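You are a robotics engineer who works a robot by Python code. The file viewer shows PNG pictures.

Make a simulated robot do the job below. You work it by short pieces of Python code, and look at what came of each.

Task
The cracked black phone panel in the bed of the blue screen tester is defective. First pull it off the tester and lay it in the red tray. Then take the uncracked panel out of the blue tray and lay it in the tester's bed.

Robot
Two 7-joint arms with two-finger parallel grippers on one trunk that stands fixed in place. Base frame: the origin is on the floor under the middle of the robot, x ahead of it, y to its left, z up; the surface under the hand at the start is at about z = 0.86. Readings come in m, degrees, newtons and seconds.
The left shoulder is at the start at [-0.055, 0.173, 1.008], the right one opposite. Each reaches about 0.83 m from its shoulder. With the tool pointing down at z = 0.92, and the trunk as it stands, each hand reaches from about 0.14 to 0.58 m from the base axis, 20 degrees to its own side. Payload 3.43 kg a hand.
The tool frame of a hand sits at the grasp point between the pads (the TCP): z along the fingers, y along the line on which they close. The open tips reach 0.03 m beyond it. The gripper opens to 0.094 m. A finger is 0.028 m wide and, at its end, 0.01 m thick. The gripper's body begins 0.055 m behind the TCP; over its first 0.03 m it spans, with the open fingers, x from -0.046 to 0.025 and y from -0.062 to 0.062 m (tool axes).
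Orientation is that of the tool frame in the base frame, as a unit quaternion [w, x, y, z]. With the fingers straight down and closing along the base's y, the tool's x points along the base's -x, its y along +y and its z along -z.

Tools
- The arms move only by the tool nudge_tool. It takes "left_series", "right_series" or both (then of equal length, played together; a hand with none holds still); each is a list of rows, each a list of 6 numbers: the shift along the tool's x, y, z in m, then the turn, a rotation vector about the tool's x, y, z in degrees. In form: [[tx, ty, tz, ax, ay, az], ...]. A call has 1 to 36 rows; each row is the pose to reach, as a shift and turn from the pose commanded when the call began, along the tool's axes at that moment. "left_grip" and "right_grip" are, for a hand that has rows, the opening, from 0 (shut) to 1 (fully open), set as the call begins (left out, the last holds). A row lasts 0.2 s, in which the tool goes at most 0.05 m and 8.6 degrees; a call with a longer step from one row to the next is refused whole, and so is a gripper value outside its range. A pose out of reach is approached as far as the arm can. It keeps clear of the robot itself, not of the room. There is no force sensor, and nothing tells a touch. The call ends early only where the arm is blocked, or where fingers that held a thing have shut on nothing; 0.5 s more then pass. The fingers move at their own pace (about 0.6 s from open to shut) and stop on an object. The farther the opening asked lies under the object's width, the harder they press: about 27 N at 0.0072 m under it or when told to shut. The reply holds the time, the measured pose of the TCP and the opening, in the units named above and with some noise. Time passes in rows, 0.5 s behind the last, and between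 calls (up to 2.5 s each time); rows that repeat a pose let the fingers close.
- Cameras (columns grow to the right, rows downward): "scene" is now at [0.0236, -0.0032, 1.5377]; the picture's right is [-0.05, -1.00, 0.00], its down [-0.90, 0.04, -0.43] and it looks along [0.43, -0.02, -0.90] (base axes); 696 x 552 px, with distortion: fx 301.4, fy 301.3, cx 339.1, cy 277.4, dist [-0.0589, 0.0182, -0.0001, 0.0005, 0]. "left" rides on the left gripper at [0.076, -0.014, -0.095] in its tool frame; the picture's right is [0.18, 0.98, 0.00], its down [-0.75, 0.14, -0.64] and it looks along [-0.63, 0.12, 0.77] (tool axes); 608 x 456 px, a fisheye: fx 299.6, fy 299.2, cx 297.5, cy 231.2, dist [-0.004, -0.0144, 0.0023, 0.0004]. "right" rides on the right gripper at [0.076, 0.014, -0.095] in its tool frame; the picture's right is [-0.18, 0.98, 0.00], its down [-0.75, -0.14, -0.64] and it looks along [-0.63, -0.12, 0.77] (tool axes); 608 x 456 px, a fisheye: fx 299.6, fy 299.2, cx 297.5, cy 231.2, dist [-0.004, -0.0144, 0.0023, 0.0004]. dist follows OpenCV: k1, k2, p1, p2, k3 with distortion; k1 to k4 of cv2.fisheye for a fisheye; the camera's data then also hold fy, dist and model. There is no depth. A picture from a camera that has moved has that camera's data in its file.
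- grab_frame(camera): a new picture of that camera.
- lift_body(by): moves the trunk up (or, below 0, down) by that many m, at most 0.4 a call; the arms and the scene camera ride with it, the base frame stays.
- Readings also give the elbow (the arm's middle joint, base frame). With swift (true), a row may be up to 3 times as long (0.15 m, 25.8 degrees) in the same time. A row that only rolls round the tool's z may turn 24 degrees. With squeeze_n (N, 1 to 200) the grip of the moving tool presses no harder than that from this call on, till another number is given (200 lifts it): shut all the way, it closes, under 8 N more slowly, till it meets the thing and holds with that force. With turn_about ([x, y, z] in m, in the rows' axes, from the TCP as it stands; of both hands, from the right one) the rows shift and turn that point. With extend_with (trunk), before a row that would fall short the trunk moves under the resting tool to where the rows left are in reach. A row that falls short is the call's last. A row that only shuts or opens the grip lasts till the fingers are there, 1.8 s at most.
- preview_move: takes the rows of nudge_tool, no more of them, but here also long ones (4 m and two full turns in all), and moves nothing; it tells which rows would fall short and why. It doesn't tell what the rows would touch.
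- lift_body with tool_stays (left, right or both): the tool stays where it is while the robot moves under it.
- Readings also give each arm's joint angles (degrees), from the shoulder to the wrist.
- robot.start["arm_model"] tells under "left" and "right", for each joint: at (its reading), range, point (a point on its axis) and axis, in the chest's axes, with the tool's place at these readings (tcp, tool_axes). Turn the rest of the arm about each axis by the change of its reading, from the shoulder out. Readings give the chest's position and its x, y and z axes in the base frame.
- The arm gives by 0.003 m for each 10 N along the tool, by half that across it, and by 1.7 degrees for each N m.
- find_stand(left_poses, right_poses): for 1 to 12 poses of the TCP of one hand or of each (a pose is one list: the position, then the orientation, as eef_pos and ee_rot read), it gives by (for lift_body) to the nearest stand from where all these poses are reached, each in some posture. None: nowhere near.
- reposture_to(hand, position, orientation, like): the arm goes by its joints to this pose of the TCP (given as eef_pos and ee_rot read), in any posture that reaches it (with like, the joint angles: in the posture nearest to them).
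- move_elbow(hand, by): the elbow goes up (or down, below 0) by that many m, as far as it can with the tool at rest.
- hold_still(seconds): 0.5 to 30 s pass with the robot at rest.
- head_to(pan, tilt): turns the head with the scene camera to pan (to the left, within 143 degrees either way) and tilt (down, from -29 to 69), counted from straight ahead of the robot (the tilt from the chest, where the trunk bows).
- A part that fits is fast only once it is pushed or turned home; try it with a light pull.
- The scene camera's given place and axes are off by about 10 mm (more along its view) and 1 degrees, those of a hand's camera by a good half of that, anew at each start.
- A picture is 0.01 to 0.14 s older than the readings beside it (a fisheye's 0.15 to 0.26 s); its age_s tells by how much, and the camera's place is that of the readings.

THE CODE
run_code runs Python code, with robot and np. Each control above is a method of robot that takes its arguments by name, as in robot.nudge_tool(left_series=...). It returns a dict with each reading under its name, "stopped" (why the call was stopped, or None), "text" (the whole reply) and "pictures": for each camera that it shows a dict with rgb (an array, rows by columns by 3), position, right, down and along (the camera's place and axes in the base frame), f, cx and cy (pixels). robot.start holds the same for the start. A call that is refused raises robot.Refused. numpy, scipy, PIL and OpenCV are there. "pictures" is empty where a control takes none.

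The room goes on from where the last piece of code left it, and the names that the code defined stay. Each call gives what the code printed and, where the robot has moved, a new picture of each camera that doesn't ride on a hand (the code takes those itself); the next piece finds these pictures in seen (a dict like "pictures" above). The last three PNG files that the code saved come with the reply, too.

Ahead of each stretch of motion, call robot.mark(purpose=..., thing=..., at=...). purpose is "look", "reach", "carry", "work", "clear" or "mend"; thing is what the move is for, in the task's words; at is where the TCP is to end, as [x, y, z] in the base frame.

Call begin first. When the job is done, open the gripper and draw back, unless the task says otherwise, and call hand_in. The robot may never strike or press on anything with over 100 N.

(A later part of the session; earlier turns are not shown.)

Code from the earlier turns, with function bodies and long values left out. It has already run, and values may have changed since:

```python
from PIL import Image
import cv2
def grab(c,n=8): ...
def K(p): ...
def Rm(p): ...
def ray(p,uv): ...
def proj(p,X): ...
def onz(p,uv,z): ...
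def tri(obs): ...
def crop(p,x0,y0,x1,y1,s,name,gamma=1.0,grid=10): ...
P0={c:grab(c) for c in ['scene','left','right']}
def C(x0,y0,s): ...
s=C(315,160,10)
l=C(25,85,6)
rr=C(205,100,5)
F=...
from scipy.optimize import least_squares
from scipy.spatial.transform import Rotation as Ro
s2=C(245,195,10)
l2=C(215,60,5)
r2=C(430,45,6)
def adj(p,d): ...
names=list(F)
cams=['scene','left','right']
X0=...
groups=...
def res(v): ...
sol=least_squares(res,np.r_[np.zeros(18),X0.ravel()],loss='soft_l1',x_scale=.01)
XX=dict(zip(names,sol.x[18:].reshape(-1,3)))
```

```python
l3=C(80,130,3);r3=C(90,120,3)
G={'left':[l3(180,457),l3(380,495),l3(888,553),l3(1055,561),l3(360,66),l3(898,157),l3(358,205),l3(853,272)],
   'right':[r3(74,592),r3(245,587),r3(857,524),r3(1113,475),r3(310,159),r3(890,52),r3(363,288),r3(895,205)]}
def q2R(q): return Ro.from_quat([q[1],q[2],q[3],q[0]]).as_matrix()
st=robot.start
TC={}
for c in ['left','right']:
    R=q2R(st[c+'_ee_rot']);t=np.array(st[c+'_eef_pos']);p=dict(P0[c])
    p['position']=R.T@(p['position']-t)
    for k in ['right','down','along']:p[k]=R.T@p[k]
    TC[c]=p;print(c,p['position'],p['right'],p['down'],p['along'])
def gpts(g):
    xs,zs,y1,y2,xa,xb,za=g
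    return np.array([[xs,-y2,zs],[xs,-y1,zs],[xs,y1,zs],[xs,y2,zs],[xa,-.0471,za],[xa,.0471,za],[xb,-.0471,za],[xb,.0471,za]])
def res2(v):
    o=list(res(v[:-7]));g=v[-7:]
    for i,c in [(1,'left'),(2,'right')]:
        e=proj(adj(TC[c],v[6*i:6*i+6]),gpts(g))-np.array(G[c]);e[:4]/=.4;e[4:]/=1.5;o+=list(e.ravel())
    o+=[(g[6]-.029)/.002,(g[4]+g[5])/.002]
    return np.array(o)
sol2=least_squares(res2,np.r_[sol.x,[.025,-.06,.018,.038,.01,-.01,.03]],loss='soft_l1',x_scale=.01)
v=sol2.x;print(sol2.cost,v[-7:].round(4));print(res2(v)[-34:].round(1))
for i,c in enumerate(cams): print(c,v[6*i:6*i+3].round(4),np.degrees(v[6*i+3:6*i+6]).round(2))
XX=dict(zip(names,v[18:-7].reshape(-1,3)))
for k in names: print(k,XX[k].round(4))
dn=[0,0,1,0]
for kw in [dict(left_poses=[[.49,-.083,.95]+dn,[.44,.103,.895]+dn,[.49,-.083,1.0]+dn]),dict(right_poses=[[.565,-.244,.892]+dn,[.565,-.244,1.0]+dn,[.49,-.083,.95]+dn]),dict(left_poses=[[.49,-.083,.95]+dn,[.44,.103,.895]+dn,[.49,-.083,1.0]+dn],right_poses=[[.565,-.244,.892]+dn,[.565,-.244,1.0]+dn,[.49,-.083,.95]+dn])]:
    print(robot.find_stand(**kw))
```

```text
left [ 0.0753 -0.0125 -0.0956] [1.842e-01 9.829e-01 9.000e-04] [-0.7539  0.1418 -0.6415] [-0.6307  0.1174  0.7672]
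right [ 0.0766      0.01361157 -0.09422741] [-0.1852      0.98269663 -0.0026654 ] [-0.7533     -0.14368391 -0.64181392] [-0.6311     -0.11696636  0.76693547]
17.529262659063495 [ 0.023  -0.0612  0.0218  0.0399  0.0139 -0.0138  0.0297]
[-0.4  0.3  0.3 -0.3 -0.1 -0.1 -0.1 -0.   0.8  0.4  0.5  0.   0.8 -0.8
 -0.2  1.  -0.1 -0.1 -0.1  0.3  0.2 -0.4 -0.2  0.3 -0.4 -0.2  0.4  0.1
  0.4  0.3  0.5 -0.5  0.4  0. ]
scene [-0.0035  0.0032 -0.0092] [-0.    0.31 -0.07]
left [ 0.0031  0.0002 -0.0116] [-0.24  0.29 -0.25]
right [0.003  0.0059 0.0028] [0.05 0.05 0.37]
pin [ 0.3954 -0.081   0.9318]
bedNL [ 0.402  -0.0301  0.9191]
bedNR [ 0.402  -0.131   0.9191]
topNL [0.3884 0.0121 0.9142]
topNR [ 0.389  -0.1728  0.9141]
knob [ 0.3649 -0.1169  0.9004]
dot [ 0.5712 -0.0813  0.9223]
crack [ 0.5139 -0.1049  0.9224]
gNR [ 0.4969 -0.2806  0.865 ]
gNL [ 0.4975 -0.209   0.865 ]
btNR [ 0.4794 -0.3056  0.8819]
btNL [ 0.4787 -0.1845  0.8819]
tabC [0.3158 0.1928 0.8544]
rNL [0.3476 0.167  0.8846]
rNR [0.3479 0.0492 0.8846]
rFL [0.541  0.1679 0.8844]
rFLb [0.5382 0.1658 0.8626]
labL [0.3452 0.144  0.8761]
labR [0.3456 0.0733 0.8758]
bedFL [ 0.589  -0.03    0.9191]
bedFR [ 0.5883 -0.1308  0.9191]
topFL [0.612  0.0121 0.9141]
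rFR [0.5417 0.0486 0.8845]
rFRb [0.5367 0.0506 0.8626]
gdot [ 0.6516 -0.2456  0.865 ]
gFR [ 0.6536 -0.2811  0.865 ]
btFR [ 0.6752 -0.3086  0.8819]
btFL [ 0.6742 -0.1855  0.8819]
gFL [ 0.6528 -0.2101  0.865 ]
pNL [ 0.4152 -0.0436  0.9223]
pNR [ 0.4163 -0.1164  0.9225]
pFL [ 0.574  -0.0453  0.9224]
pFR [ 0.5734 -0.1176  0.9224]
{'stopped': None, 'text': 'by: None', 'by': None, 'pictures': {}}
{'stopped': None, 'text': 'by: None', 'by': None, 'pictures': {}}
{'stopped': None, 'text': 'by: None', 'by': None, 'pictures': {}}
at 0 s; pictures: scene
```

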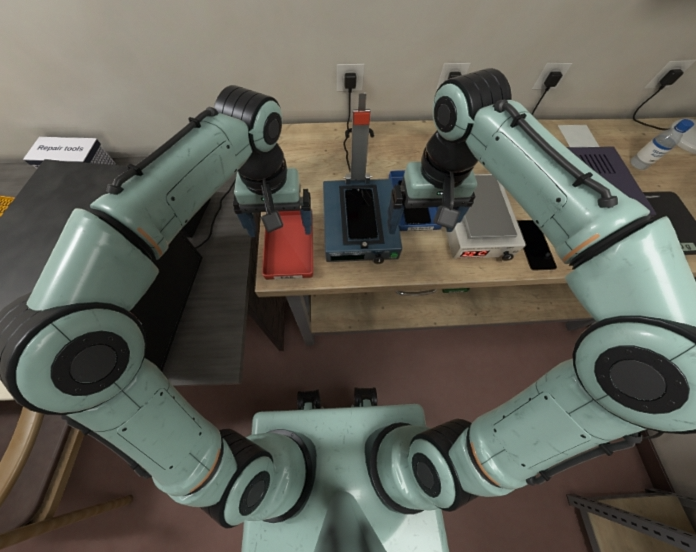

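```python
Rd=q2R([0,0,1,0])
cmd={h:(np.array(st[h+'_eef_pos']),q2R(st[h+'_ee_rot'])) for h in ['left','right']}
def Rt(pitch=0,yaw=0): # pitch>0: fingers lean forward
    return Ro.from_euler('z',yaw,degrees=True).as_matrix()@Ro.from_euler('y',-pitch,degrees=True).as_matrix()@Rd
def row(h,p,R):
    p0,R0=cmd[h];return [float(x) for x in np.r_[R0.T@(np.array(p)-p0),np.degrees(Ro.from_matrix(R0.T@R).as_rotvec())]]
def R2q(R):
    q=Ro.from_matrix(R).as_quat();return [float(q[3]),float(q[0]),float(q[1]),float(q[2])]
for h,p in [('left',[.49,-.081,.945]),('left',[.47,-.081,.945]),('left',[.44,.108,.895]),('right',[.49,-.081,.945]),('right',[.49,-.081,1.0]),('right',[.44,.108,.895]),('right',[.575,-.245,.89]),('right',[.55,-.245,.89]),('right',[.53,-.245,.89]),('right',[.55,-.245,.98])]:
    r=robot.preview_move(**{h+'_series':[row(h,p,Rd)]})
    print(h,p,r['text'],'|',robot.find_stand(**{h+'_poses':[p+dn]})['by'])
```

```text
left [0.49, -0.081, 0.945] every row is in reach | None
left [0.47, -0.081, 0.945] every row is in reach | None
left [0.44, 0.108, 0.895] every row is in reach | 0.0
right [0.49, -0.081, 0.945] every row is in reach | 0.0
right [0.49, -0.081, 1.0] every row is in reach | 0.0
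right [0.44, 0.108, 0.895] right hand would fall short: row 1 (row 1: the arm would meet the other arm; short by 0.14 m and 0.0 degrees; the last pose is in reach with the trunk moved by 0.05 m; with extend_with the robot looks for a place from which the rows are in reach) | None
right [0.575, -0.245, 0.89] right hand would fall short: row 1 (row 1: the arm is stretched; short by 0.026 m and 0.0 degrees; the last pose is in reach with the trunk moved by 0.05 m; with extend_with the robot looks for a place from which the rows are in reach) | None
right [0.55, -0.245, 0.89] every row is in reach | None
right [0.53, -0.245, 0.89] every row is in reach | None
right [0.55, -0.245, 0.98] right hand would fall short: row 1 (row 1: the arm is stretched; short by 0.015 m and 0.0 degrees; the last pose is in reach with the trunk moved by 0.05 m; with extend_with the robot looks for a place from which the rows are in reach) | None
at 0 s; pictures: scene
```

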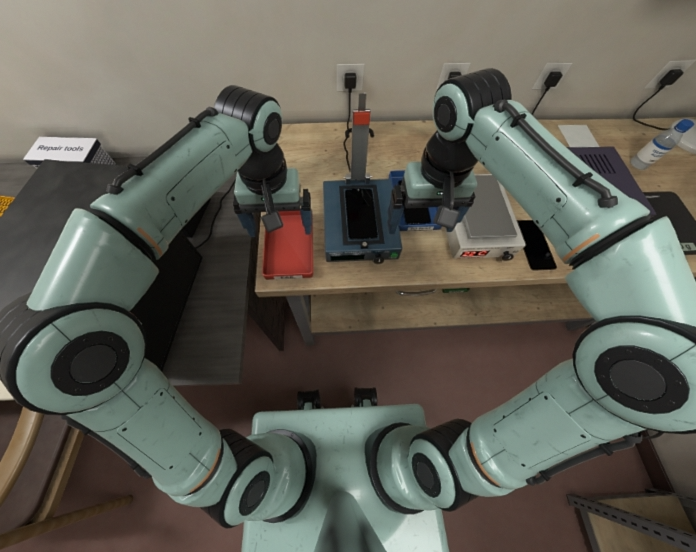

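```python
for h,p in [('left',[.495,-.081,.945]),('left',[.495,-.081,1.0]),('left',[.48,-.081,1.02]),('right',[.575,-.245,.93]),('right',[.57,-.245,.97]),('right',[.56,-.245,.98])]:
    r=robot.preview_move(**{h+'_series':[row(h,p,Rd)]})
    print(h,p,r['text'])
D={c:v[6*i:6*i+6].copy() for i,c in enumerate(cams)}
def onx(p,uv,x):
    d=ray(p,uv); return p['position']+d*(x-p['position'][0])/d[0]
q=adj(TC['right'],D['right'])
for uv in [(890,52),(935,45),(963,58),(1005,120),(1045,124),(1130,230),(1203,330)]:
    print(uv,onx(q,r3(*uv),.014).round(4),onx(q,r3(*uv),.010).round(4))
```

```text
left [0.495, -0.081, 0.945] every row is in reach
left [0.495, -0.081, 1.0] left hand would fall short: row 1 (row 1: the arm is stretched; short by 0.019 m and 0.0 degrees; the last pose is in reach with the trunk moved by 0.05 m; with extend_with the robot looks for a place from which the rows are in reach)
left [0.48, -0.081, 1.02] left hand would fall short: row 1 (row 1: the arm is stretched; short by 0.009 m and 0.0 degrees; the last pose is in reach with the trunk moved by 0.05 m; with extend_with the robot looks for a place from which the rows are in reach)
right [0.575, -0.245, 0.93] right hand would fall short: row 1 (row 1: the arm is stretched; short by 0.035 m and 0.0 degrees; the last pose is in reach with the trunk moved by 0.05 m; with extend_with the robot looks for a place from which the rows are in reach)
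right [0.57, -0.245, 0.97] right hand would fall short: row 1 (row 1: the arm is stretched; short by 0.041 m and 0.0 degrees; the last pose is in reach with the trunk moved by 0.05 m; with extend_with the robot looks for a place from which the rows are in reach)
right [0.56, -0.245, 0.98] right hand would fall short: row 1 (row 1: the arm is stretched; short by 0.029 m and 0.0 degrees; the last pose is in reach with the trunk moved by 0.05 m; with extend_with the robot looks for a place from which the rows are in reach)
(890, 52) [0.014  0.0468 0.0296] [0.01   0.049  0.0386]
(935, 45) [0.014  0.0543 0.0303] [0.01   0.0571 0.0393]
(963, 58) [0.014  0.0569 0.0244] [0.01   0.0599 0.033 ]
(1005, 120) [0.014  0.0557 0.0039] [0.01   0.0586 0.011 ]
(1045, 124) [0.014  0.0606 0.0016] [0.01   0.0639 0.0086]
(1130, 230) [ 0.014   0.0608 -0.0232] [ 0.01   0.064 -0.018]
(1203, 330) [ 0.014   0.0609 -0.0402] [ 0.01    0.0642 -0.0362]
at 0 s; pictures: scene
```

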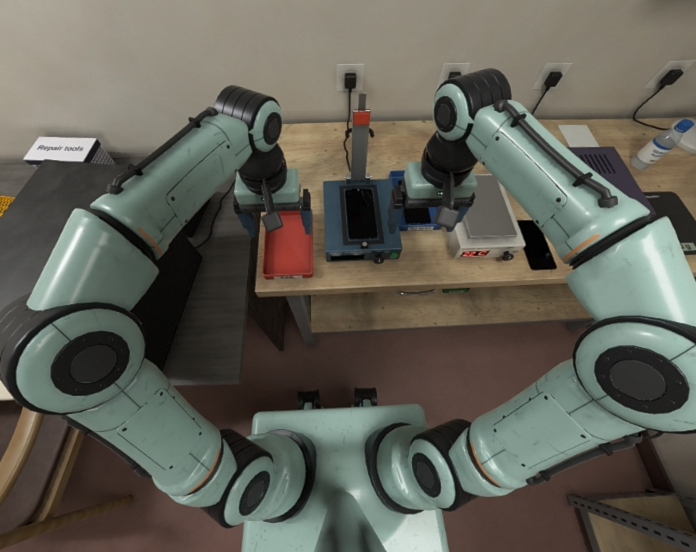

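```python
robot.mark(purpose='reach',thing='cracked black phone panel',at=[.495,-.081,.95])
r=robot.lift_body(by=0.05,tool_stays='both');print(r['text'])
cmd={h:(np.array(r[h+'_eef_pos']),q2R(r[h+'_ee_rot'])) for h in ['left','right']}
for h,p in [('left',[.495,-.081,.945]),('left',[.495,-.081,1.0]),('left',[.48,-.081,1.02]),('left',[.445,.108,.89]),('right',[.575,-.245,.89]),('right',[.575,-.245,.93]),('right',[.57,-.245,.97]),('right',[.56,-.245,.98])]:
    print(h,p,robot.preview_move(**{h+'_series':[row(h,p,Rd)]})['text'])
```

```text
t: 1.7
left_eef_pos: [0.3491, 0.0954, 1.1002]
left_ee_rot: [0.0, 0.0, 1.0, 0.0]
left_grip_width: 0.0942
left_joint angles: [-25.1, 11.9, 0.0, 100.7, -20.7, 73.5, 31.4]
left_elbow: [0.0941, 0.2366, 1.3599]
right_eef_pos: [0.3255, -0.1619, 1.1289]
right_ee_rot: [0.0, 0.001, 1.0, -0.001]
right_grip_width: 0.0942
right_joint angles: [-12.5, 2.4, 6.9, 103.4, -21.0, 78.0, 23.8]
right_elbow: [0.0459, -0.2712, 1.3599]
trunk travel left (down, up): [-0.335, 0.001]
chest position: [-0.0499, 0.001, 1.0629]
chest axes: [[0.9976, 0.0, -0.0687], [0.0, 1.0, 0.0], [0.0687, 0.0, 0.9976]]
head pan, tilt: [-2.7, 64.5]
left [0.495, -0.081, 0.945] every row is in reach
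left [0.495, -0.081, 1.0] every row is in reach
left [0.48, -0.081, 1.02] every row is in reach
left [0.445, 0.108, 0.89] every row is in reach
right [0.575, -0.245, 0.89] every row is in reach
right [0.575, -0.245, 0.93] every row is in reach
right [0.57, -0.245, 0.97] every row is in reach
right [0.56, -0.245, 0.98] every row is in reach
at 2 s; pictures: scene
```

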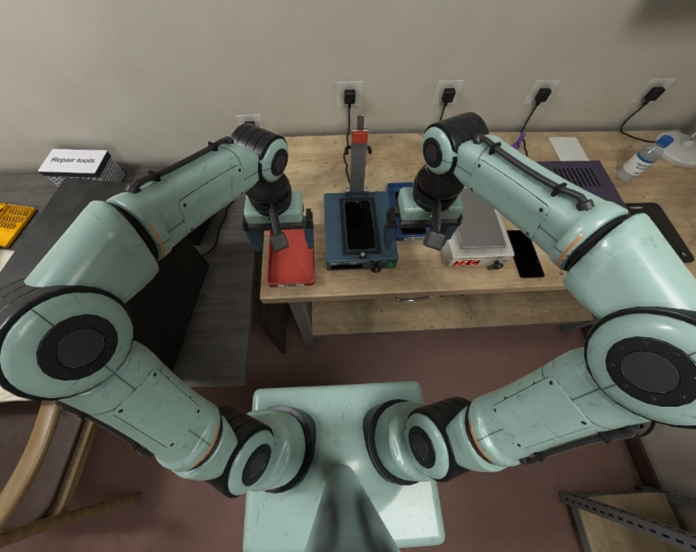

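```python
from scipy.interpolate import PchipInterpolator
from scipy.spatial.transform import Slerp
P1={c:grab(c,6) for c in cams}
for c in cams: print(c,P1[c]['position'],P1[c]['along'])
for h in ['left','right']: cmd[h]=((np.array(r[h+'_eef_pos'])+np.array(st[h+'_eef_pos']))/2,Rd.copy())
def path(h,wps,R=None,speed=.16,nmin=2):
    p0,R0=cmd[h];R=R0 if R is None else R
    W=np.array([p0]+[np.array(w,float) for w in wps]);d=np.r_[0,np.cumsum(np.linalg.norm(np.diff(W,axis=0),axis=1)+1e-9)]
    f=PchipInterpolator(d,W);u=np.linspace(0,d[-1],400);pts=f(u);a=np.r_[0,np.cumsum(np.linalg.norm(np.diff(pts,axis=0),axis=1)+1e-12)]
    ang=np.degrees(Ro.from_matrix(R0.T@R).magnitude())
    n=max(nmin,int(np.ceil(1.5*a[-1]/(speed*.2))),int(np.ceil(1.5*ang/7)))
    t=np.arange(1,n+1)/n;ss=3*t*t-2*t**3;sl=Slerp([0,1],Ro.from_matrix([R0,R]))
    return [row(h,f(np.interp(x*a[-1],a,u)),sl(min(x,1)).as_matrix()) for x in ss],(W[-1],R)
def go(h,wps,R=None,speed=.2,grip=None,nmin=2,**kw):
    rows,end=path(h,wps,R,speed,nmin)
    pv=robot.preview_move(**{h+'_series':rows})['text']
    if 'every row' not in pv: print('PREVIEW',pv);return None
    a={h+'_series':rows}
    if grip is not None:a[h+'_grip']=grip
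    r=robot.nudge_tool(**a,**kw);cmd[h]=end
    print('stopped',r['stopped'],'t',r['t'],'cmd',end[0].round(4),r[h+'_eef_pos'],r[h+'_ee_rot'],r[h+'_grip_width'],r['chest position']);return r
robot.mark(purpose='reach',thing='cracked black phone panel',at=[.495,-.081,.95])
r=go('left',[[.44,.015,1.06],[.495,-.081,.995]],Rd,speed=.22)
if r:
    L2=grab('left');print(L2['position'],L2['along']);rL2=r
    crop(L2,0,0,608,456,2,'l.png',.7,20);crop(L2,170,20,430,290,4,'l2.png',.6)
```

```text
scene [ 0.0221 -0.0031  1.5895] [ 0.4297 -0.0205 -0.9027]
left [0.2733 0.0822 1.1963] [ 0.6311  0.1166 -0.7669]
right [ 0.2491 -0.1469  1.2241] [ 0.6309 -0.1177 -0.7669]
stopped None t 3.9 cmd [ 0.495 -0.081  0.995] [0.496, -0.0795, 0.9961] [-0.001, 0.0, 1.0, 0.0] 0.0942 [-0.0499, -0.0003, 1.0636]
[ 0.4206 -0.0942  1.0923] [ 0.6308  0.1193 -0.7668]
at 4 s; pictures: scene, l.png, l2.png
```

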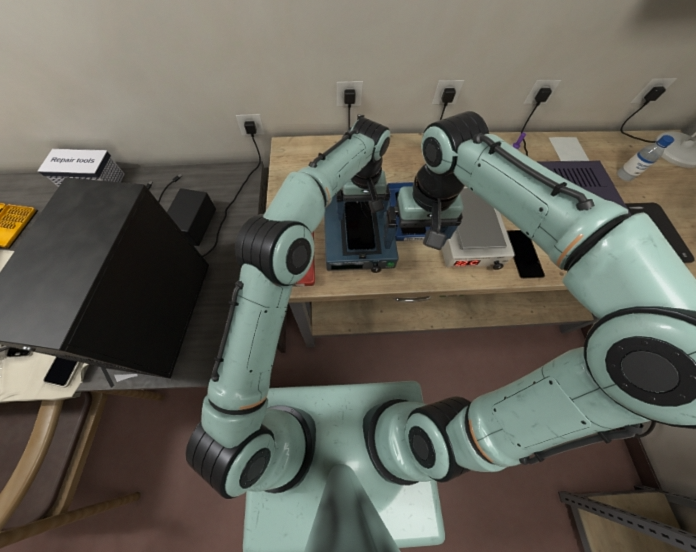

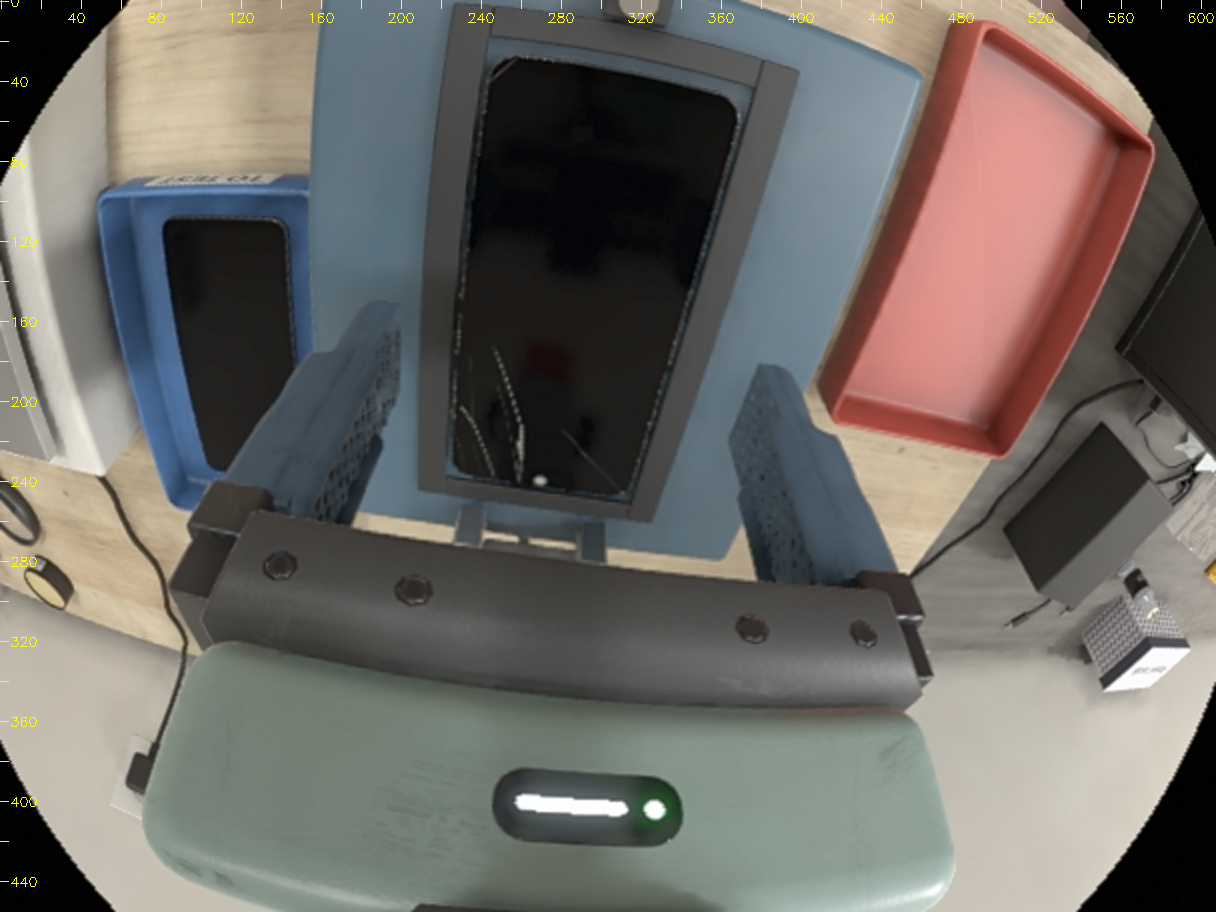

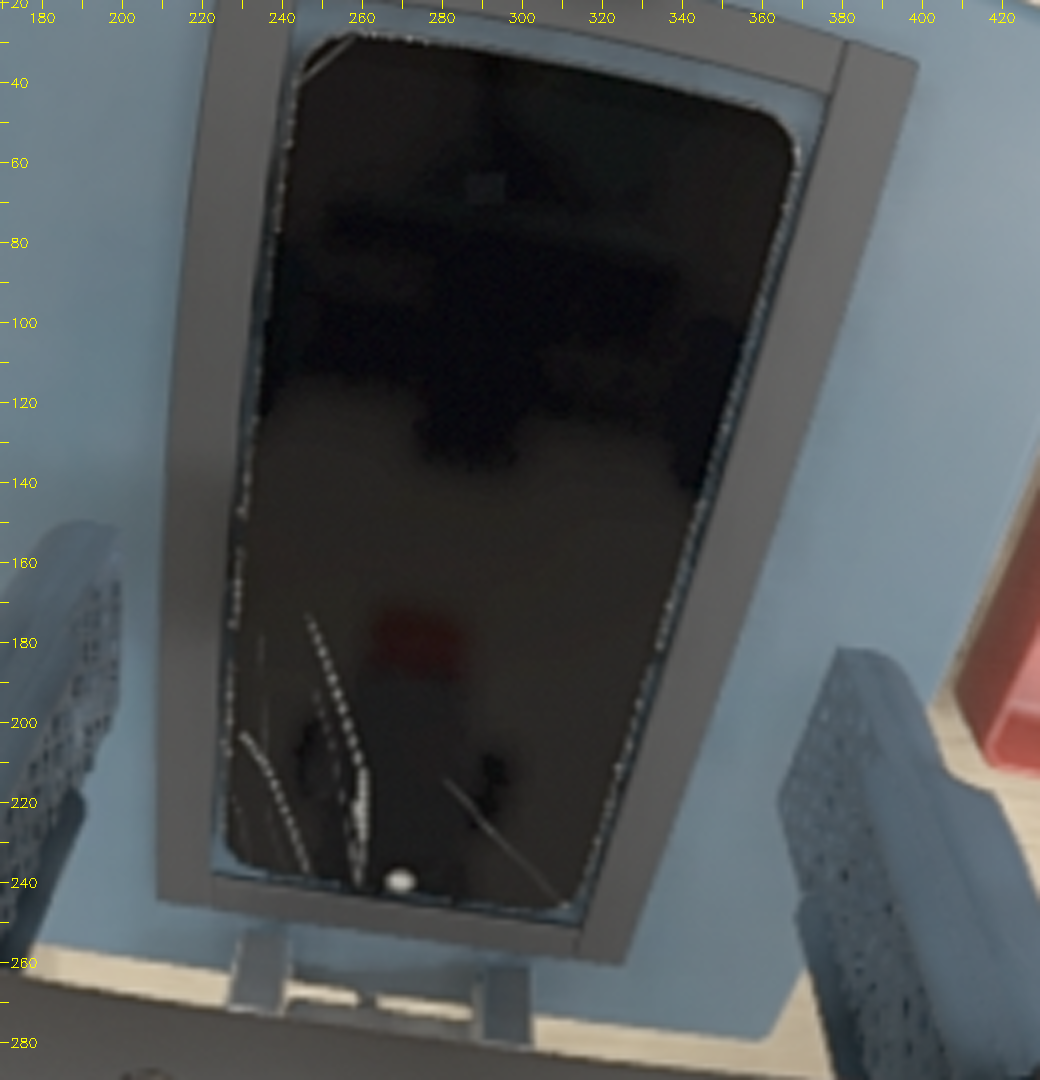

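```python
a=C(170,20,4);b=C(0,0,2)
for k,uv in dict(bedNL=a(919,63),bedFL=a(626,967),bedFR=a(157,898),dot=a(400,880),crack=a(307,613),bedNR=b(453,3),topNL=b(921,74),topFL=b(724,560),rNR=b(986,29),rNL=b(1152,143),rFL=b(1003,456),rFR=b(833,421),btNR=b(99,198),inNL=a(828,96),inFL=a(580,926),inFR=a(211,872),inNR=b(490,35)).items():
    F.setdefault(k,{})['L2']=uv
groups[0]=['bedNL','bedNR','bedFL','bedFR','inNL','inNR','inFL','inFR']
V={c:(c,P0[c]) for c in cams};V['L2']=('left',L2)
gg=v[-7:].copy()
def BA(show=True):
    global XX,D,Q,gg
    names=list(F);vs=list(V)
    X0=[]
    for k in names:
        if k in XX: X0.append(XX[k])
        else:
            w,uv=list(F[k].items())[0];X0.append(onz(V[w][1],uv,.9))
    nv=len(vs)
    def un(x):
        Dd={c:x[6*i:6*i+6] for i,c in enumerate(cams)};g=x[18:25];E=dict(zip(vs,x[25:25+6*nv].reshape(-1,6)));X=dict(zip(names,x[25+6*nv:].reshape(-1,3)))
        return Dd,g,E,X,{w:adj(V[w][1],Dd[V[w][0]]+E[w]) for w in vs}
    def f(x):
        Dd,g,E,X,Qq=un(x);o=[]
        for w in vs:
            ks=[k for k in names if w in F[k]]
            o+=list(((proj(Qq[w],[X[k] for k in ks])-np.array([F[k][w] for k in ks]))/np.array([[.35 if k[:2] in('be','in','do','gd','cr','c2','c3') else .9] for k in ks])).ravel())
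            o+=list(E[w][:3]/.0005)+list(E[w][3:]/np.radians(.07))
        for c in cams:
            ff=1 if c=='scene' else .6
            o+=list(Dd[c][:3]/(np.array([.006,.006,.012])*ff))+list(Dd[c][3:]/(np.radians(.7)*ff))
        for gr in groups:
            z=np.array([X[k][2] for k in gr]);o+=list((z-z.mean())/.0002)
        for c in ['left','right']:
            e=proj(adj(TC[c],Dd[c]),gpts(g))-np.array(G[c]);e[:4]/=.4;e[4:]/=1.5;o+=list(e.ravel())
        o+=[(g[6]-.03)/.001,(g[4]+g[5])/.001]
        return np.array(o)
    x0=np.r_[np.concatenate([D[c] for c in cams]),gg,np.zeros(6*nv),np.ravel(X0)]
    so=least_squares(f,x0,loss='soft_l1',f_scale=1.5,x_scale=.01)
    D,gg,E,XX,Q=un(so.x);cov=np.linalg.pinv(so.jac.T@so.jac);sd=np.sqrt(np.diag(cov))[25+6*nv:].reshape(-1,3)
    print(so.cost,gg.round(4))
    for c in cams: print(c,D[c][:3].round(4),np.degrees(D[c][3:]).round(2))
    for w in vs: print(w,E[w][:3].round(4))
    if show:
        for k,s_ in zip(names,sd): print(k,XX[k].round(4),s_[2].round(4),{w:(proj(Q[w],XX[k])[0]-uv).round(1).tolist() for w,uv in F[k].items()})
TC['left']['position']=np.array([.0757,-.0138,-.0954]);TC['right']['position']=np.array([.0760,.0140,-.0952])
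for c,sg in [('left',1),('right',-1)]:
    TC[c]['right']=np.array([.1847*sg,.9828,0]);TC[c]['down']=np.array([-.7537,.1417*sg,-.6418]);TC[c]['along']=np.array([-.6308,.1185*sg,.7669])
BA()
def rect(p,z,x0,x1,y0,y1,res=.0002,gamma=.6):
    xs=np.arange(x1,x0,-res);ys=np.arange(y1,y0,-res);Y,X=np.meshgrid(ys,xs)
    uv=proj(p,np.c_[X.ravel(),Y.ravel(),np.full(X.size,z)]).astype(np.float32).reshape(*X.shape,2)
    im=cv2.remap((255*(np.clip(p['rgb'],0,255)/255)**gamma).astype(np.float32),uv[...,0],uv[...,1],cv2.INTER_CUBIC).clip(0,255).astype(np.uint8)
    for y in np.arange(np.ceil(y0*100),y1*100):
        u=int(round((y1-y/100)/res));cv2.line(im,(u,0),(u,10),(255,255,0));
        if y%2==0:cv2.putText(im,'%d'%y,(u-10,24),0,.45,(255,255,0))
    for x in np.arange(np.ceil(x0*100),x1*100):
        u=int(round((x1-x/100)/res));cv2.line(im,(0,u),(10,u),(255,255,0));
        if x%2==0:cv2.putText(im,'%d'%x,(12,u+4),0,.45,(255,255,0))
    return im
z=XX['dot'][2]
Image.fromarray(np.hstack([rect(Q[w],z,.39,.60,-.14,-.02,.00025) for w in ['L2','left','right']])).save('rect.png')
```

```text
27.211325293794875 [ 0.0246 -0.0613  0.0213  0.0388  0.0138 -0.0138  0.0302]
scene [-0.0021  0.0046 -0.0128] [0.13 0.21 0.02]
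left [ 0.0049  0.     -0.0105] [-0.32  0.07 -0.19]
right [0.0021 0.0038 0.0038] [-0.3   0.13  0.51]
scene [-0.  0. -0.]
left [-0.0001  0.0004 -0.0001]
right [-0.0004  0.0003  0.0001]
L2 [ 0.0006 -0.0007  0.0001]
pin [ 0.3974 -0.0818  0.9293] 0.0026 {'scene': [-0.0, -0.2], 'left': [0.0, -0.1], 'right': [-0.0, 0.1]}
bedNL [ 0.4045 -0.0304  0.9164] 0.0017 {'scene': [-0.1, 0.0], 'left': [0.1, 0.3], 'right': [0.1, 0.0], 'L2': [-0.1, -0.2]}
bedNR [ 0.4043 -0.1327  0.9164] 0.0018 {'scene': [-0.1, -0.2], 'left': [-0.1, -0.2], 'right': [-0.6, 0.5], 'L2': [0.3, -0.0]}
topNL [0.3896 0.0115 0.9122] 0.002 {'scene': [0.4, 0.1], 'left': [-0.8, -0.3], 'right': [-0.0, -1.1], 'L2': [0.2, 1.0]}
topNR [ 0.3905 -0.174   0.9122] 0.0021 {'scene': [-0.0, 0.1], 'left': [-0.0, 0.8], 'right': [-0.1, -0.6]}
knob [ 0.3666 -0.1179  0.898 ] 0.0029 {'scene': [-0.2, 0.4], 'left': [-0.1, 0.1], 'right': [-0.0, 0.0]}
dot [ 0.5747 -0.0821  0.9202] 0.0024 {'scene': [0.3, 0.0], 'right': [0.2, -0.2], 'L2': [-0.0, 0.1]}
crack [ 0.5166 -0.106   0.9202] 0.0023 {'scene': [0.1, 0.5], 'right': [0.0, 0.0], 'L2': [0.0, 0.1]}
gNR [ 0.4983 -0.2819  0.8645] 0.0044 {'scene': [0.3, 0.0], 'left': [-0.1, 0.1], 'right': [0.2, -0.1]}
gNL [ 0.4991 -0.2103  0.8645] 0.0044 {'scene': [-0.4, -0.1], 'right': [-0.2, -0.1]}
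btNR [ 0.4793 -0.306   0.8835] 0.0032 {'left': [-0.5, -0.1], 'right': [-0.1, 0.2], 'L2': [0.4, 0.0]}
btNL [ 0.4787 -0.1854  0.8835] 0.0033 {'scene': [0.2, -0.4], 'right': [0.1, -0.2]}
tabC [0.3184 0.1951 0.8494] 0.0041 {'scene': [0.4, 0.1], 'left': [0.2, 0.1], 'right': [0.0, -0.1]}
rNL [0.3494 0.168  0.881 ] 0.002 {'scene': [0.2, 0.1], 'left': [-0.2, -0.8], 'right': [-0.2, -0.2], 'L2': [0.2, 1.1]}
rNR [0.3511 0.05   0.881 ] 0.002 {'scene': [-0.1, -0.5], 'left': [0.3, 0.8], 'right': [0.1, 0.7], 'L2': [0.2, -2.0]}
rFL [0.5458 0.1694 0.881 ] 0.002 {'left': [0.0, 0.5], 'right': [0.1, -0.4], 'L2': [-0.2, -0.2]}
rFLb [0.5418 0.1665 0.8604] 0.0046 {'left': [0.0, -0.1], 'right': [0.0, 0.1]}
labL [0.3478 0.1456 0.872 ] 0.003 {'scene': [0.0, 0.2], 'left': [0.4, -0.2], 'right': [-0.6, 0.4]}
labR [0.348  0.0739 0.8719] 0.003 {'scene': [-0.0, 0.4], 'left': [-0.4, -0.0], 'right': [0.6, 0.2]}
bedFL [ 0.5943 -0.0298  0.9164] 0.0018 {'scene': [-0.3, -0.1], 'L2': [-0.1, -0.1]}
bedFR [ 0.5933 -0.1331  0.9164] 0.0018 {'scene': [0.2, -0.1], 'L2': [0.1, -0.0]}
topFL [0.6174 0.0126 0.9122] 0.0021 {'scene': [-0.3, -0.2], 'L2': [-0.1, -0.1]}
rFR [0.5467 0.0497 0.8811] 0.002 {'left': [0.9, 0.4], 'L2': [-0.6, -0.5]}
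rFRb [0.54   0.0505 0.8604] 0.0046 {'left': [-0.0, -0.0]}
gdot [ 0.6541 -0.2475  0.8645] 0.0044 {'left': [-0.0, -0.0]}
gFR [ 0.6561 -0.2833  0.8645] 0.0044 {'left': [-0.0, -0.0]}
btFR [ 0.6753 -0.3087  0.8835] 0.0033 {'left': [-0.0, -0.0]}
btFL [ 0.6751 -0.1865  0.8835] 0.0033 {'scene': [0.0, 0.0]}
gFL [ 0.6555 -0.2117  0.8645] 0.0044 {'scene': [0.0, 0.0]}
pNL [ 0.4174 -0.044   0.9202] 0.0024 {'scene': [-0.5, 0.3], 'left': [-0.3, 0.1]}
pNR [ 0.4183 -0.1175  0.9202] 0.0023 {'scene': [-0.0, 0.0], 'left': [0.2, -0.2], 'right': [-0.2, 0.2]}
pFL [ 0.5782 -0.0461  0.9202] 0.0024 {'scene': [0.0, 0.0]}
pFR [ 0.5772 -0.1188  0.9202] 0.0024 {'scene': [-0.2, -0.0], 'right': [-0.1, -0.0]}
inNL [ 0.4142 -0.0424  0.9164] 0.0018 {'L2': [-0.0, -0.0]}
inFL [ 0.584  -0.0426  0.9164] 0.0018 {'L2': [-0.0, -0.0]}
inFR [ 0.5834 -0.1214  0.9164] 0.0018 {'L2': [-0.0, -0.0]}
inNR [ 0.4136 -0.1205  0.9164] 0.0018 {'L2': [-0.0, -0.0]}
at 4 s; pictures: rect.png
```

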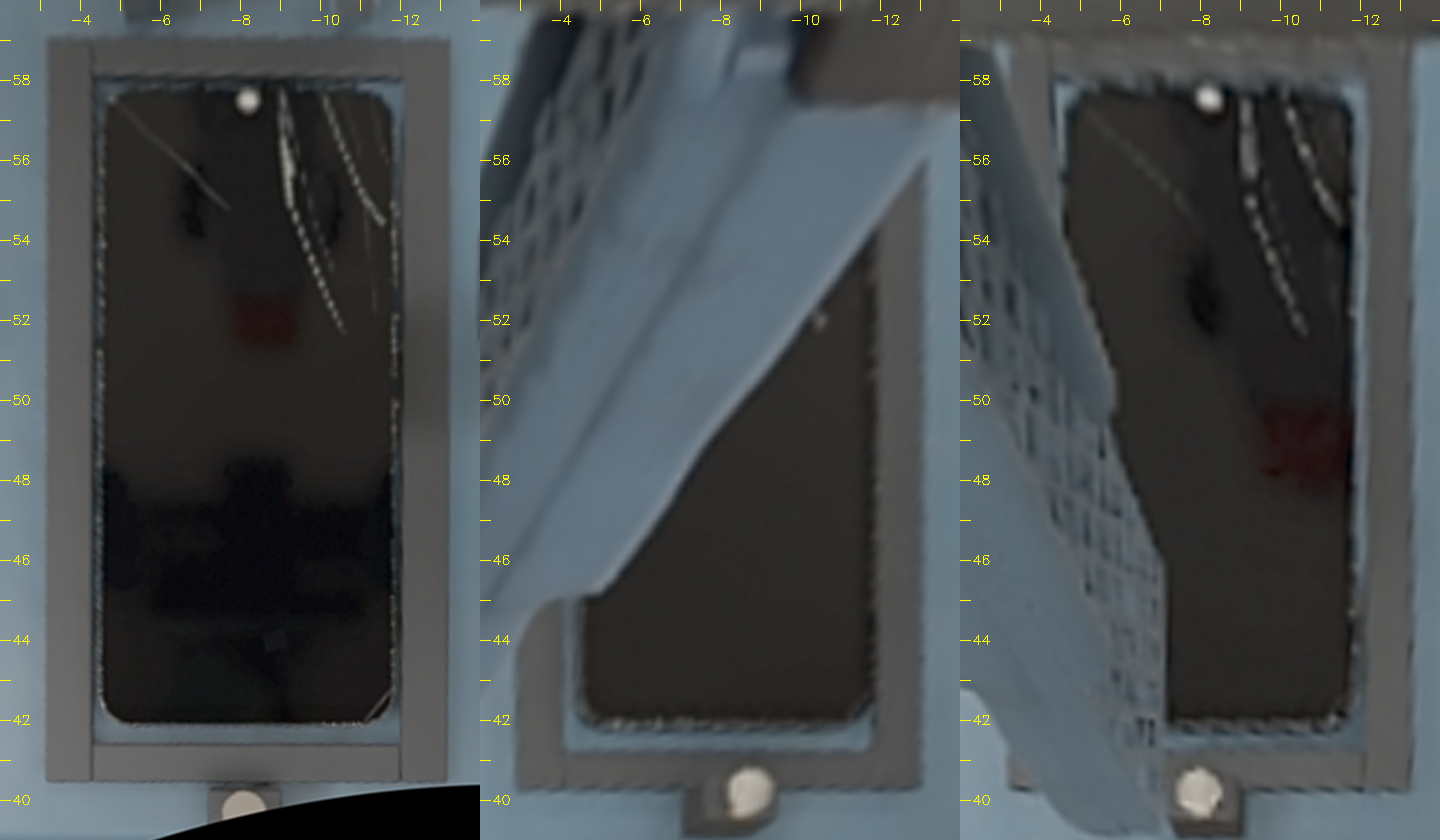

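```python
robot.mark(purpose='reach',thing='cracked black phone panel',at=[.498,-.082,.947])
r=go('left',[[.497,-.0826,.955]],speed=.1,grip=.90)
L3=grab('left');print(L3['position'],L3['along']);rL3=r
crop(L3,0,0,608,456,2,'l.png',.7,20);crop(L3,170,130,430,310,5,'l2.png',.6)
```

```text
stopped None t 5.2 cmd [ 0.497  -0.0826  0.955 ] [0.4981, -0.0819, 0.9565] [0.0, 0.0, 1.0, 0.0] 0.0851 [-0.0499, -0.0002, 1.0636]
[ 0.4231 -0.0955  1.0511] [ 0.6305  0.1205 -0.7668]
at 5 s; pictures: scene, l.png, l2.png
```

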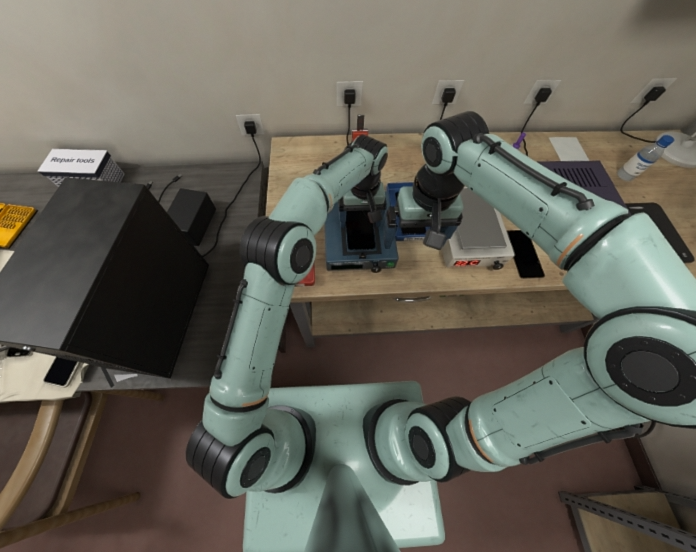

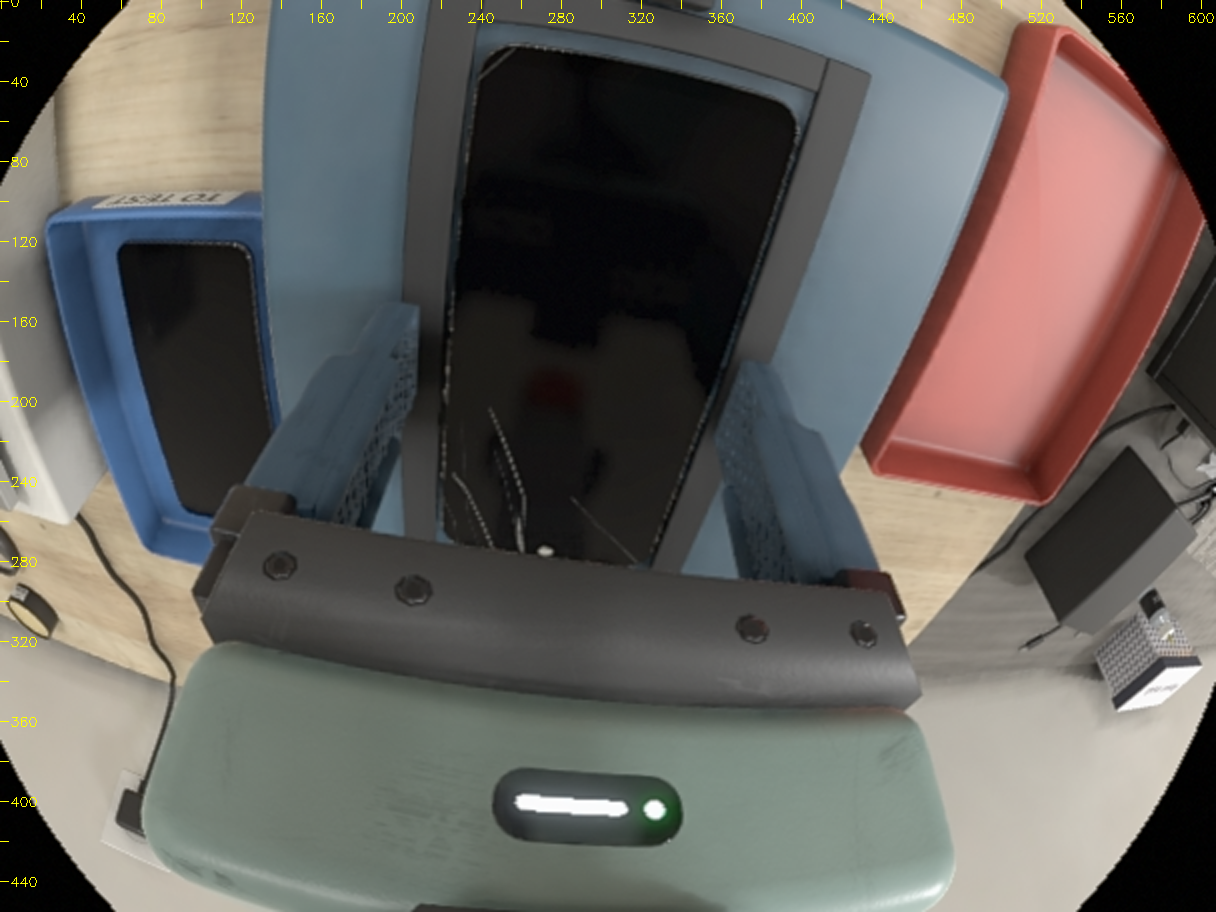

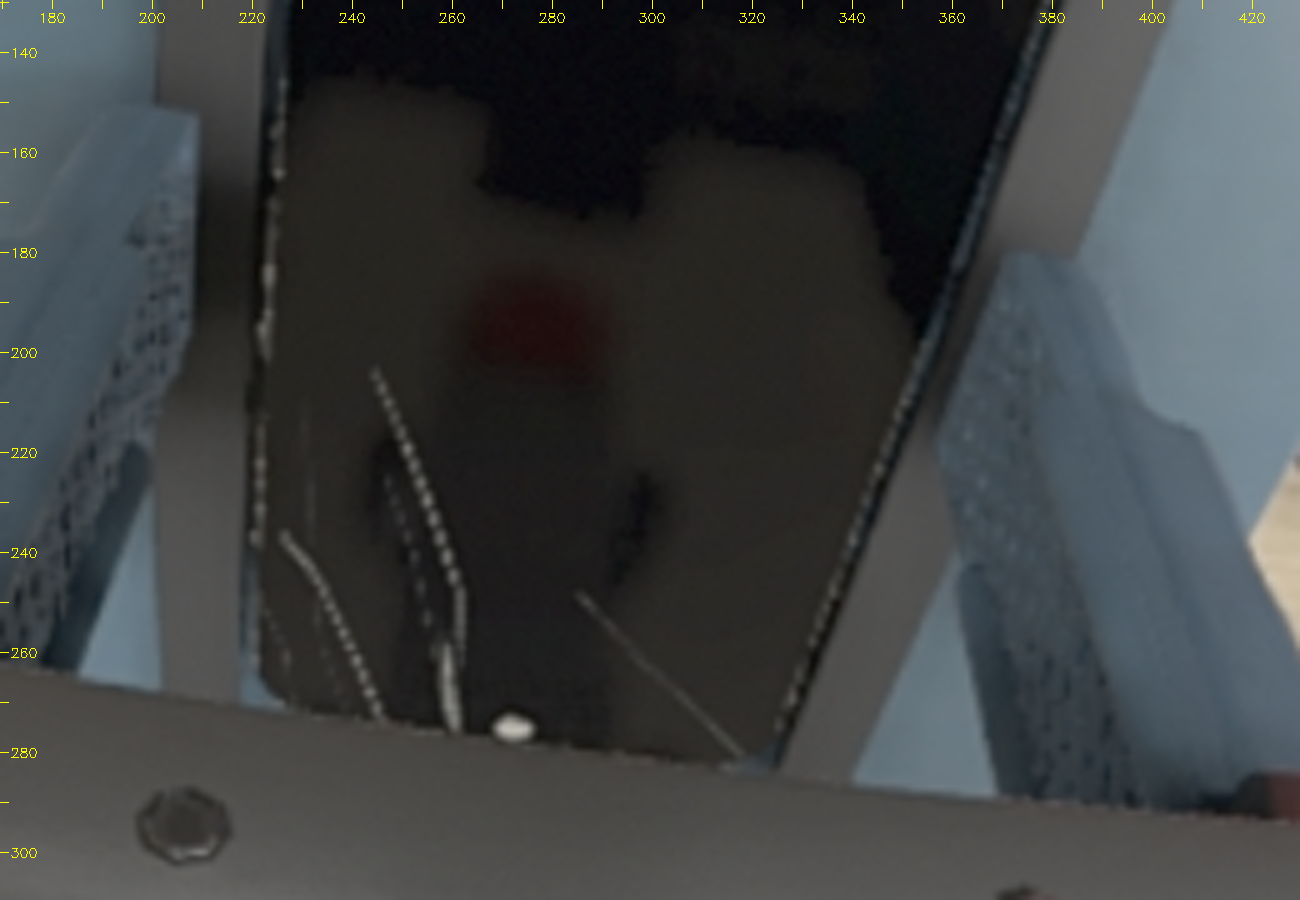

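```python
c_=C(170,130,5)
V['L3']=('left',L3)
for k,uv in dict(bedNL=b(871,74),inNL=b(816,92),inNR=b(478,21),dot=c_(514,728),crack=c_(374,369),c2=c_(282,533),c3=c_(578,592),topNL=b(1007,92),btNR=b(48,220),rFL=b(1045,504),rFR=b(874,471)).items(): F.setdefault(k,{})['L3']=uv
F['c2']['L2']=a(242,732);F['c3']['L2']=a(444,779)
groups[-1]+=['c2','c3']
BA()
z=XX['dot'][2];q=Q['L3']
tz=q['position'][2]-(-adj(TC['left'],D['left'])['position'][2])-.03;print('tip z',tz)
for uv in [(198,114),(1003,254),(192,345),(936,435)]: print('tip',onz(q,c_(*uv),tz).round(4))
for uv in [(281,100),(264,340),(960,265),(900,420)]: print('edge',onz(q,c_(*uv),z).round(4))
Image.fromarray(np.hstack([rect(Q[w],z,.39,.60,-.15,-.01,.00025) for w in ['L2','L3']])).save('rect.png')
```

```text
40.29076082888052 [ 0.024  -0.0611  0.0215  0.0393  0.0138 -0.0138  0.0302]
scene [-0.0017  0.004  -0.0113] [ 0.1   0.13 -0.06]
left [ 0.0046  0.0001 -0.0108] [-0.3   0.15 -0.23]
right [0.0021 0.0039 0.0036] [-0.25  0.24  0.49]
scene [-0.  0. -0.]
left [ 0.      0.0004 -0.0001]
right [-0.0001  0.0003  0.0002]
L2 [ 0.0017 -0.0006 -0.0002]
L3 [-0.0008 -0.0001  0.0001]
pin [ 0.3968 -0.0808  0.9304] 0.0025 {'scene': [-0.0, -0.2], 'left': [0.0, -0.2], 'right': [0.0, 0.1]}
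bedNL [ 0.4036 -0.0295  0.9176] 0.0016 {'scene': [-0.1, 0.1], 'left': [0.1, 0.3], 'right': [0.1, -0.0], 'L2': [-0.0, -0.3], 'L3': [-0.1, 0.1]}
bedNR [ 0.4038 -0.1315  0.9176] 0.0016 {'scene': [-0.1, -0.2], 'left': [-0.2, -0.2], 'right': [-0.5, 0.6], 'L2': [0.3, -0.1]}
topNL [0.3894 0.0126 0.9135] 0.0018 {'scene': [0.2, -0.0], 'left': [-0.4, 0.1], 'right': [0.2, -0.6], 'L2': [0.5, 2.0], 'L3': [-0.3, -0.9]}
topNR [ 0.3899 -0.1727  0.9135] 0.0018 {'scene': [0.1, 0.1], 'left': [-0.1, 0.7], 'right': [-0.0, -0.6]}
knob [ 0.3661 -0.1168  0.8991] 0.0028 {'scene': [-0.2, 0.4], 'left': [-0.1, 0.1], 'right': [-0.0, 0.1]}
dot [ 0.5741 -0.0806  0.9205] 0.0021 {'scene': [0.2, 0.0], 'right': [0.2, -0.3], 'L2': [-0.0, 0.1], 'L3': [-0.1, 0.0]}
crack [ 0.5162 -0.1046  0.9205] 0.0021 {'scene': [0.0, 0.5], 'right': [0.1, -0.0], 'L2': [0.1, 0.3], 'L3': [-0.1, -0.1]}
gNR [ 0.4976 -0.2799  0.8656] 0.0043 {'scene': [0.3, 0.1], 'left': [-0.1, 0.1], 'right': [0.2, -0.1]}
gNL [ 0.4983 -0.2086  0.8656] 0.0043 {'scene': [-0.3, -0.1], 'right': [-0.2, -0.0]}
btNR [ 0.4785 -0.3041  0.8838] 0.0027 {'left': [-0.3, -0.5], 'right': [-0.1, -0.1], 'L2': [0.6, -0.7], 'L3': [-0.3, 1.1]}
btNL [ 0.4784 -0.184   0.8838] 0.0028 {'scene': [0.2, -0.3], 'right': [0.1, -0.2]}
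tabC [0.3175 0.1947 0.8517] 0.004 {'scene': [0.4, -0.0], 'left': [0.2, 0.0], 'right': [-0.0, 0.0]}
rNL [0.3484 0.1678 0.883 ] 0.0018 {'scene': [0.2, 0.1], 'left': [-0.2, -0.9], 'right': [-0.2, -0.2], 'L2': [0.2, 1.2]}
rNR [0.3503 0.0503 0.883 ] 0.0018 {'scene': [-0.1, -0.6], 'left': [0.1, 0.7], 'right': [0.1, 0.8], 'L2': [0.4, -2.0]}
rFL [0.5443 0.1697 0.883 ] 0.0018 {'left': [0.1, 0.8], 'right': [0.0, -0.2], 'L2': [-0.3, 0.3], 'L3': [0.1, -1.0]}
rFLb [0.5398 0.1666 0.8626] 0.0045 {'left': [0.0, -0.1], 'right': [0.0, 0.1]}
labL [0.3469 0.1456 0.8739] 0.0029 {'scene': [0.0, 0.2], 'left': [0.4, -0.2], 'right': [-0.7, 0.5]}
labR [0.3472 0.0742 0.8739] 0.0029 {'scene': [-0.0, 0.4], 'left': [-0.4, -0.1], 'right': [0.6, 0.2]}
bedFL [ 0.5926 -0.0286  0.9177] 0.0016 {'scene': [-0.3, -0.1], 'L2': [-0.1, -0.1]}
bedFR [ 0.5917 -0.1313  0.9176] 0.0016 {'scene': [0.2, -0.1], 'L2': [0.1, -0.0]}
topFL [0.6155 0.0138 0.9135] 0.0018 {'scene': [-0.3, -0.2], 'L2': [-0.1, -0.1]}
rFR [0.5445 0.0507 0.883 ] 0.0018 {'left': [1.0, 0.3], 'L2': [-0.1, -0.7], 'L3': [-0.5, 0.1]}
rFRb [0.538  0.0513 0.8626] 0.0045 {'left': [0.0, -0.0]}
gdot [ 0.6526 -0.2454  0.8656] 0.0043 {'left': [0.0, -0.0]}
gFR [ 0.6547 -0.281   0.8656] 0.0043 {'left': [0.0, -0.0]}
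btFR [ 0.6746 -0.307   0.8838] 0.0028 {'left': [0.0, -0.0]}
btFL [ 0.6743 -0.1846  0.8838] 0.0028 {'scene': [0.0, -0.0]}
gFL [ 0.6541 -0.2095  0.8656] 0.0043 {'scene': [-0.0, -0.0]}
pNL [ 0.4172 -0.0435  0.9205] 0.0021 {'scene': [-0.4, 0.3], 'left': [-0.2, 0.1]}
pNR [ 0.4181 -0.1165  0.9205] 0.0021 {'scene': [0.0, 0.1], 'left': [0.5, -0.3], 'right': [-0.3, 0.3]}
pFL [ 0.5775 -0.0449  0.9205] 0.0021 {'scene': [-0.0, -0.0]}
pFR [ 0.5767 -0.1173  0.9205] 0.0021 {'scene': [-0.2, -0.1], 'right': [-0.1, -0.0]}
inNL [ 0.4133 -0.0416  0.9176] 0.0016 {'L2': [0.1, -0.3], 'L3': [-0.1, 0.2]}
inFL [ 0.5824 -0.0413  0.9176] 0.0016 {'L2': [0.0, -0.0]}
inFR [ 0.5819 -0.1197  0.9176] 0.0016 {'L2': [-0.0, -0.0]}
inNR [ 0.4133 -0.1195  0.9176] 0.0016 {'L2': [-0.5, 0.4], 'L3': [0.3, -0.3]}
c2 [ 0.5433 -0.1143  0.9205] 0.0021 {'L3': [-0.1, -0.2], 'L2': [0.2, 0.2]}
c3 [ 0.5467 -0.0759  0.9204] 0.0021 {'L3': [0.0, 0.4], 'L2': [-0.0, -0.5]}
tip z 0.925576192406477
tip [ 0.4843 -0.1248  0.9256]
tip [ 0.4853 -0.0408  0.9256]
tip [ 0.5129 -0.1248  0.9256]
tip [ 0.5098 -0.0406  0.9256]
edge [ 0.4841 -0.1173  0.9205]
edge [ 0.5145 -0.1175  0.9205]
edge [ 0.4903 -0.0431  0.9205]
edge [ 0.5121 -0.0435  0.9205]
at 5 s; pictures: rect.png
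```

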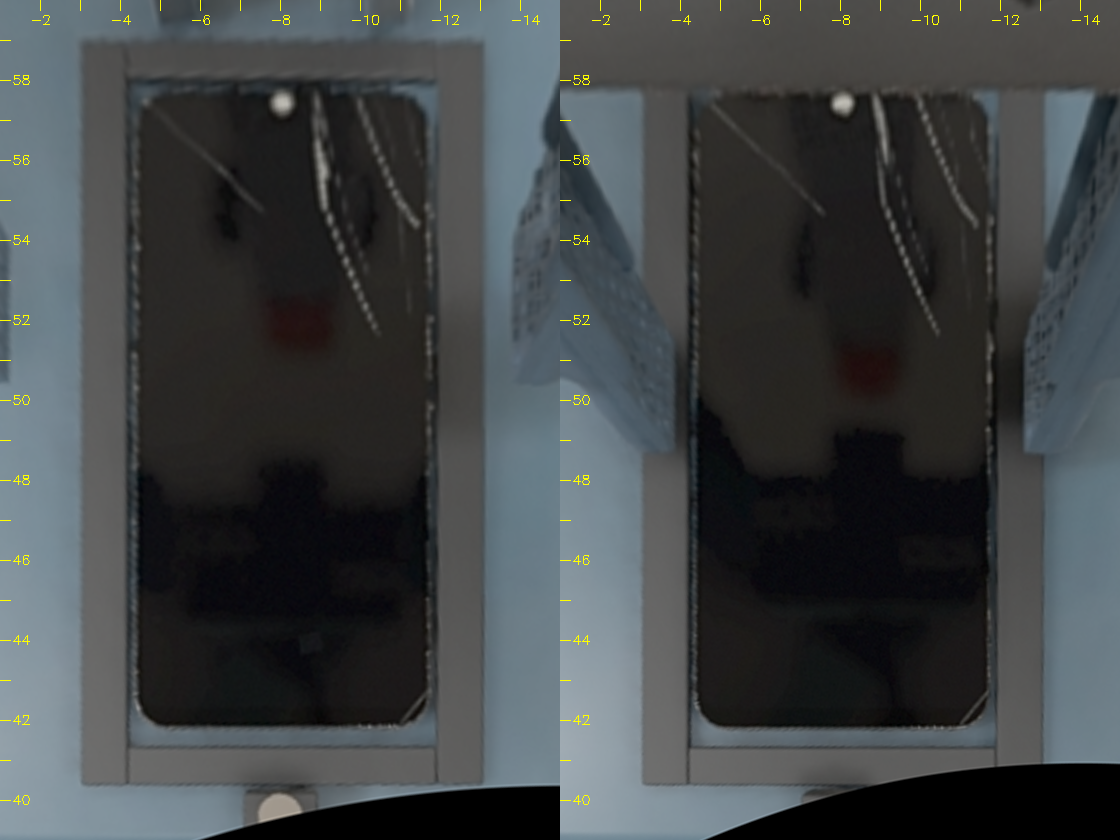

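```python
r=go('left',[[.497,-.0802,.9458]],speed=.04)
L4=grab('left');print(L4['position'],L4['along'])
crop(L4,0,0,608,456,2,'l.png',.7,20);crop(L4,170,130,430,310,5,'l2.png',.6)
```

```text
stopped None t 6.1 cmd [ 0.497  -0.0802  0.9458] [0.4976, -0.0819, 0.9535] [0.001, 0.0, 1.0, 0.0] 0.0843 [-0.0503, -0.0003, 1.0637]
[ 0.4219 -0.0956  1.0475] [ 0.6321  0.1174 -0.7659]
at 6 s; pictures: scene, l.png, l2.png
```

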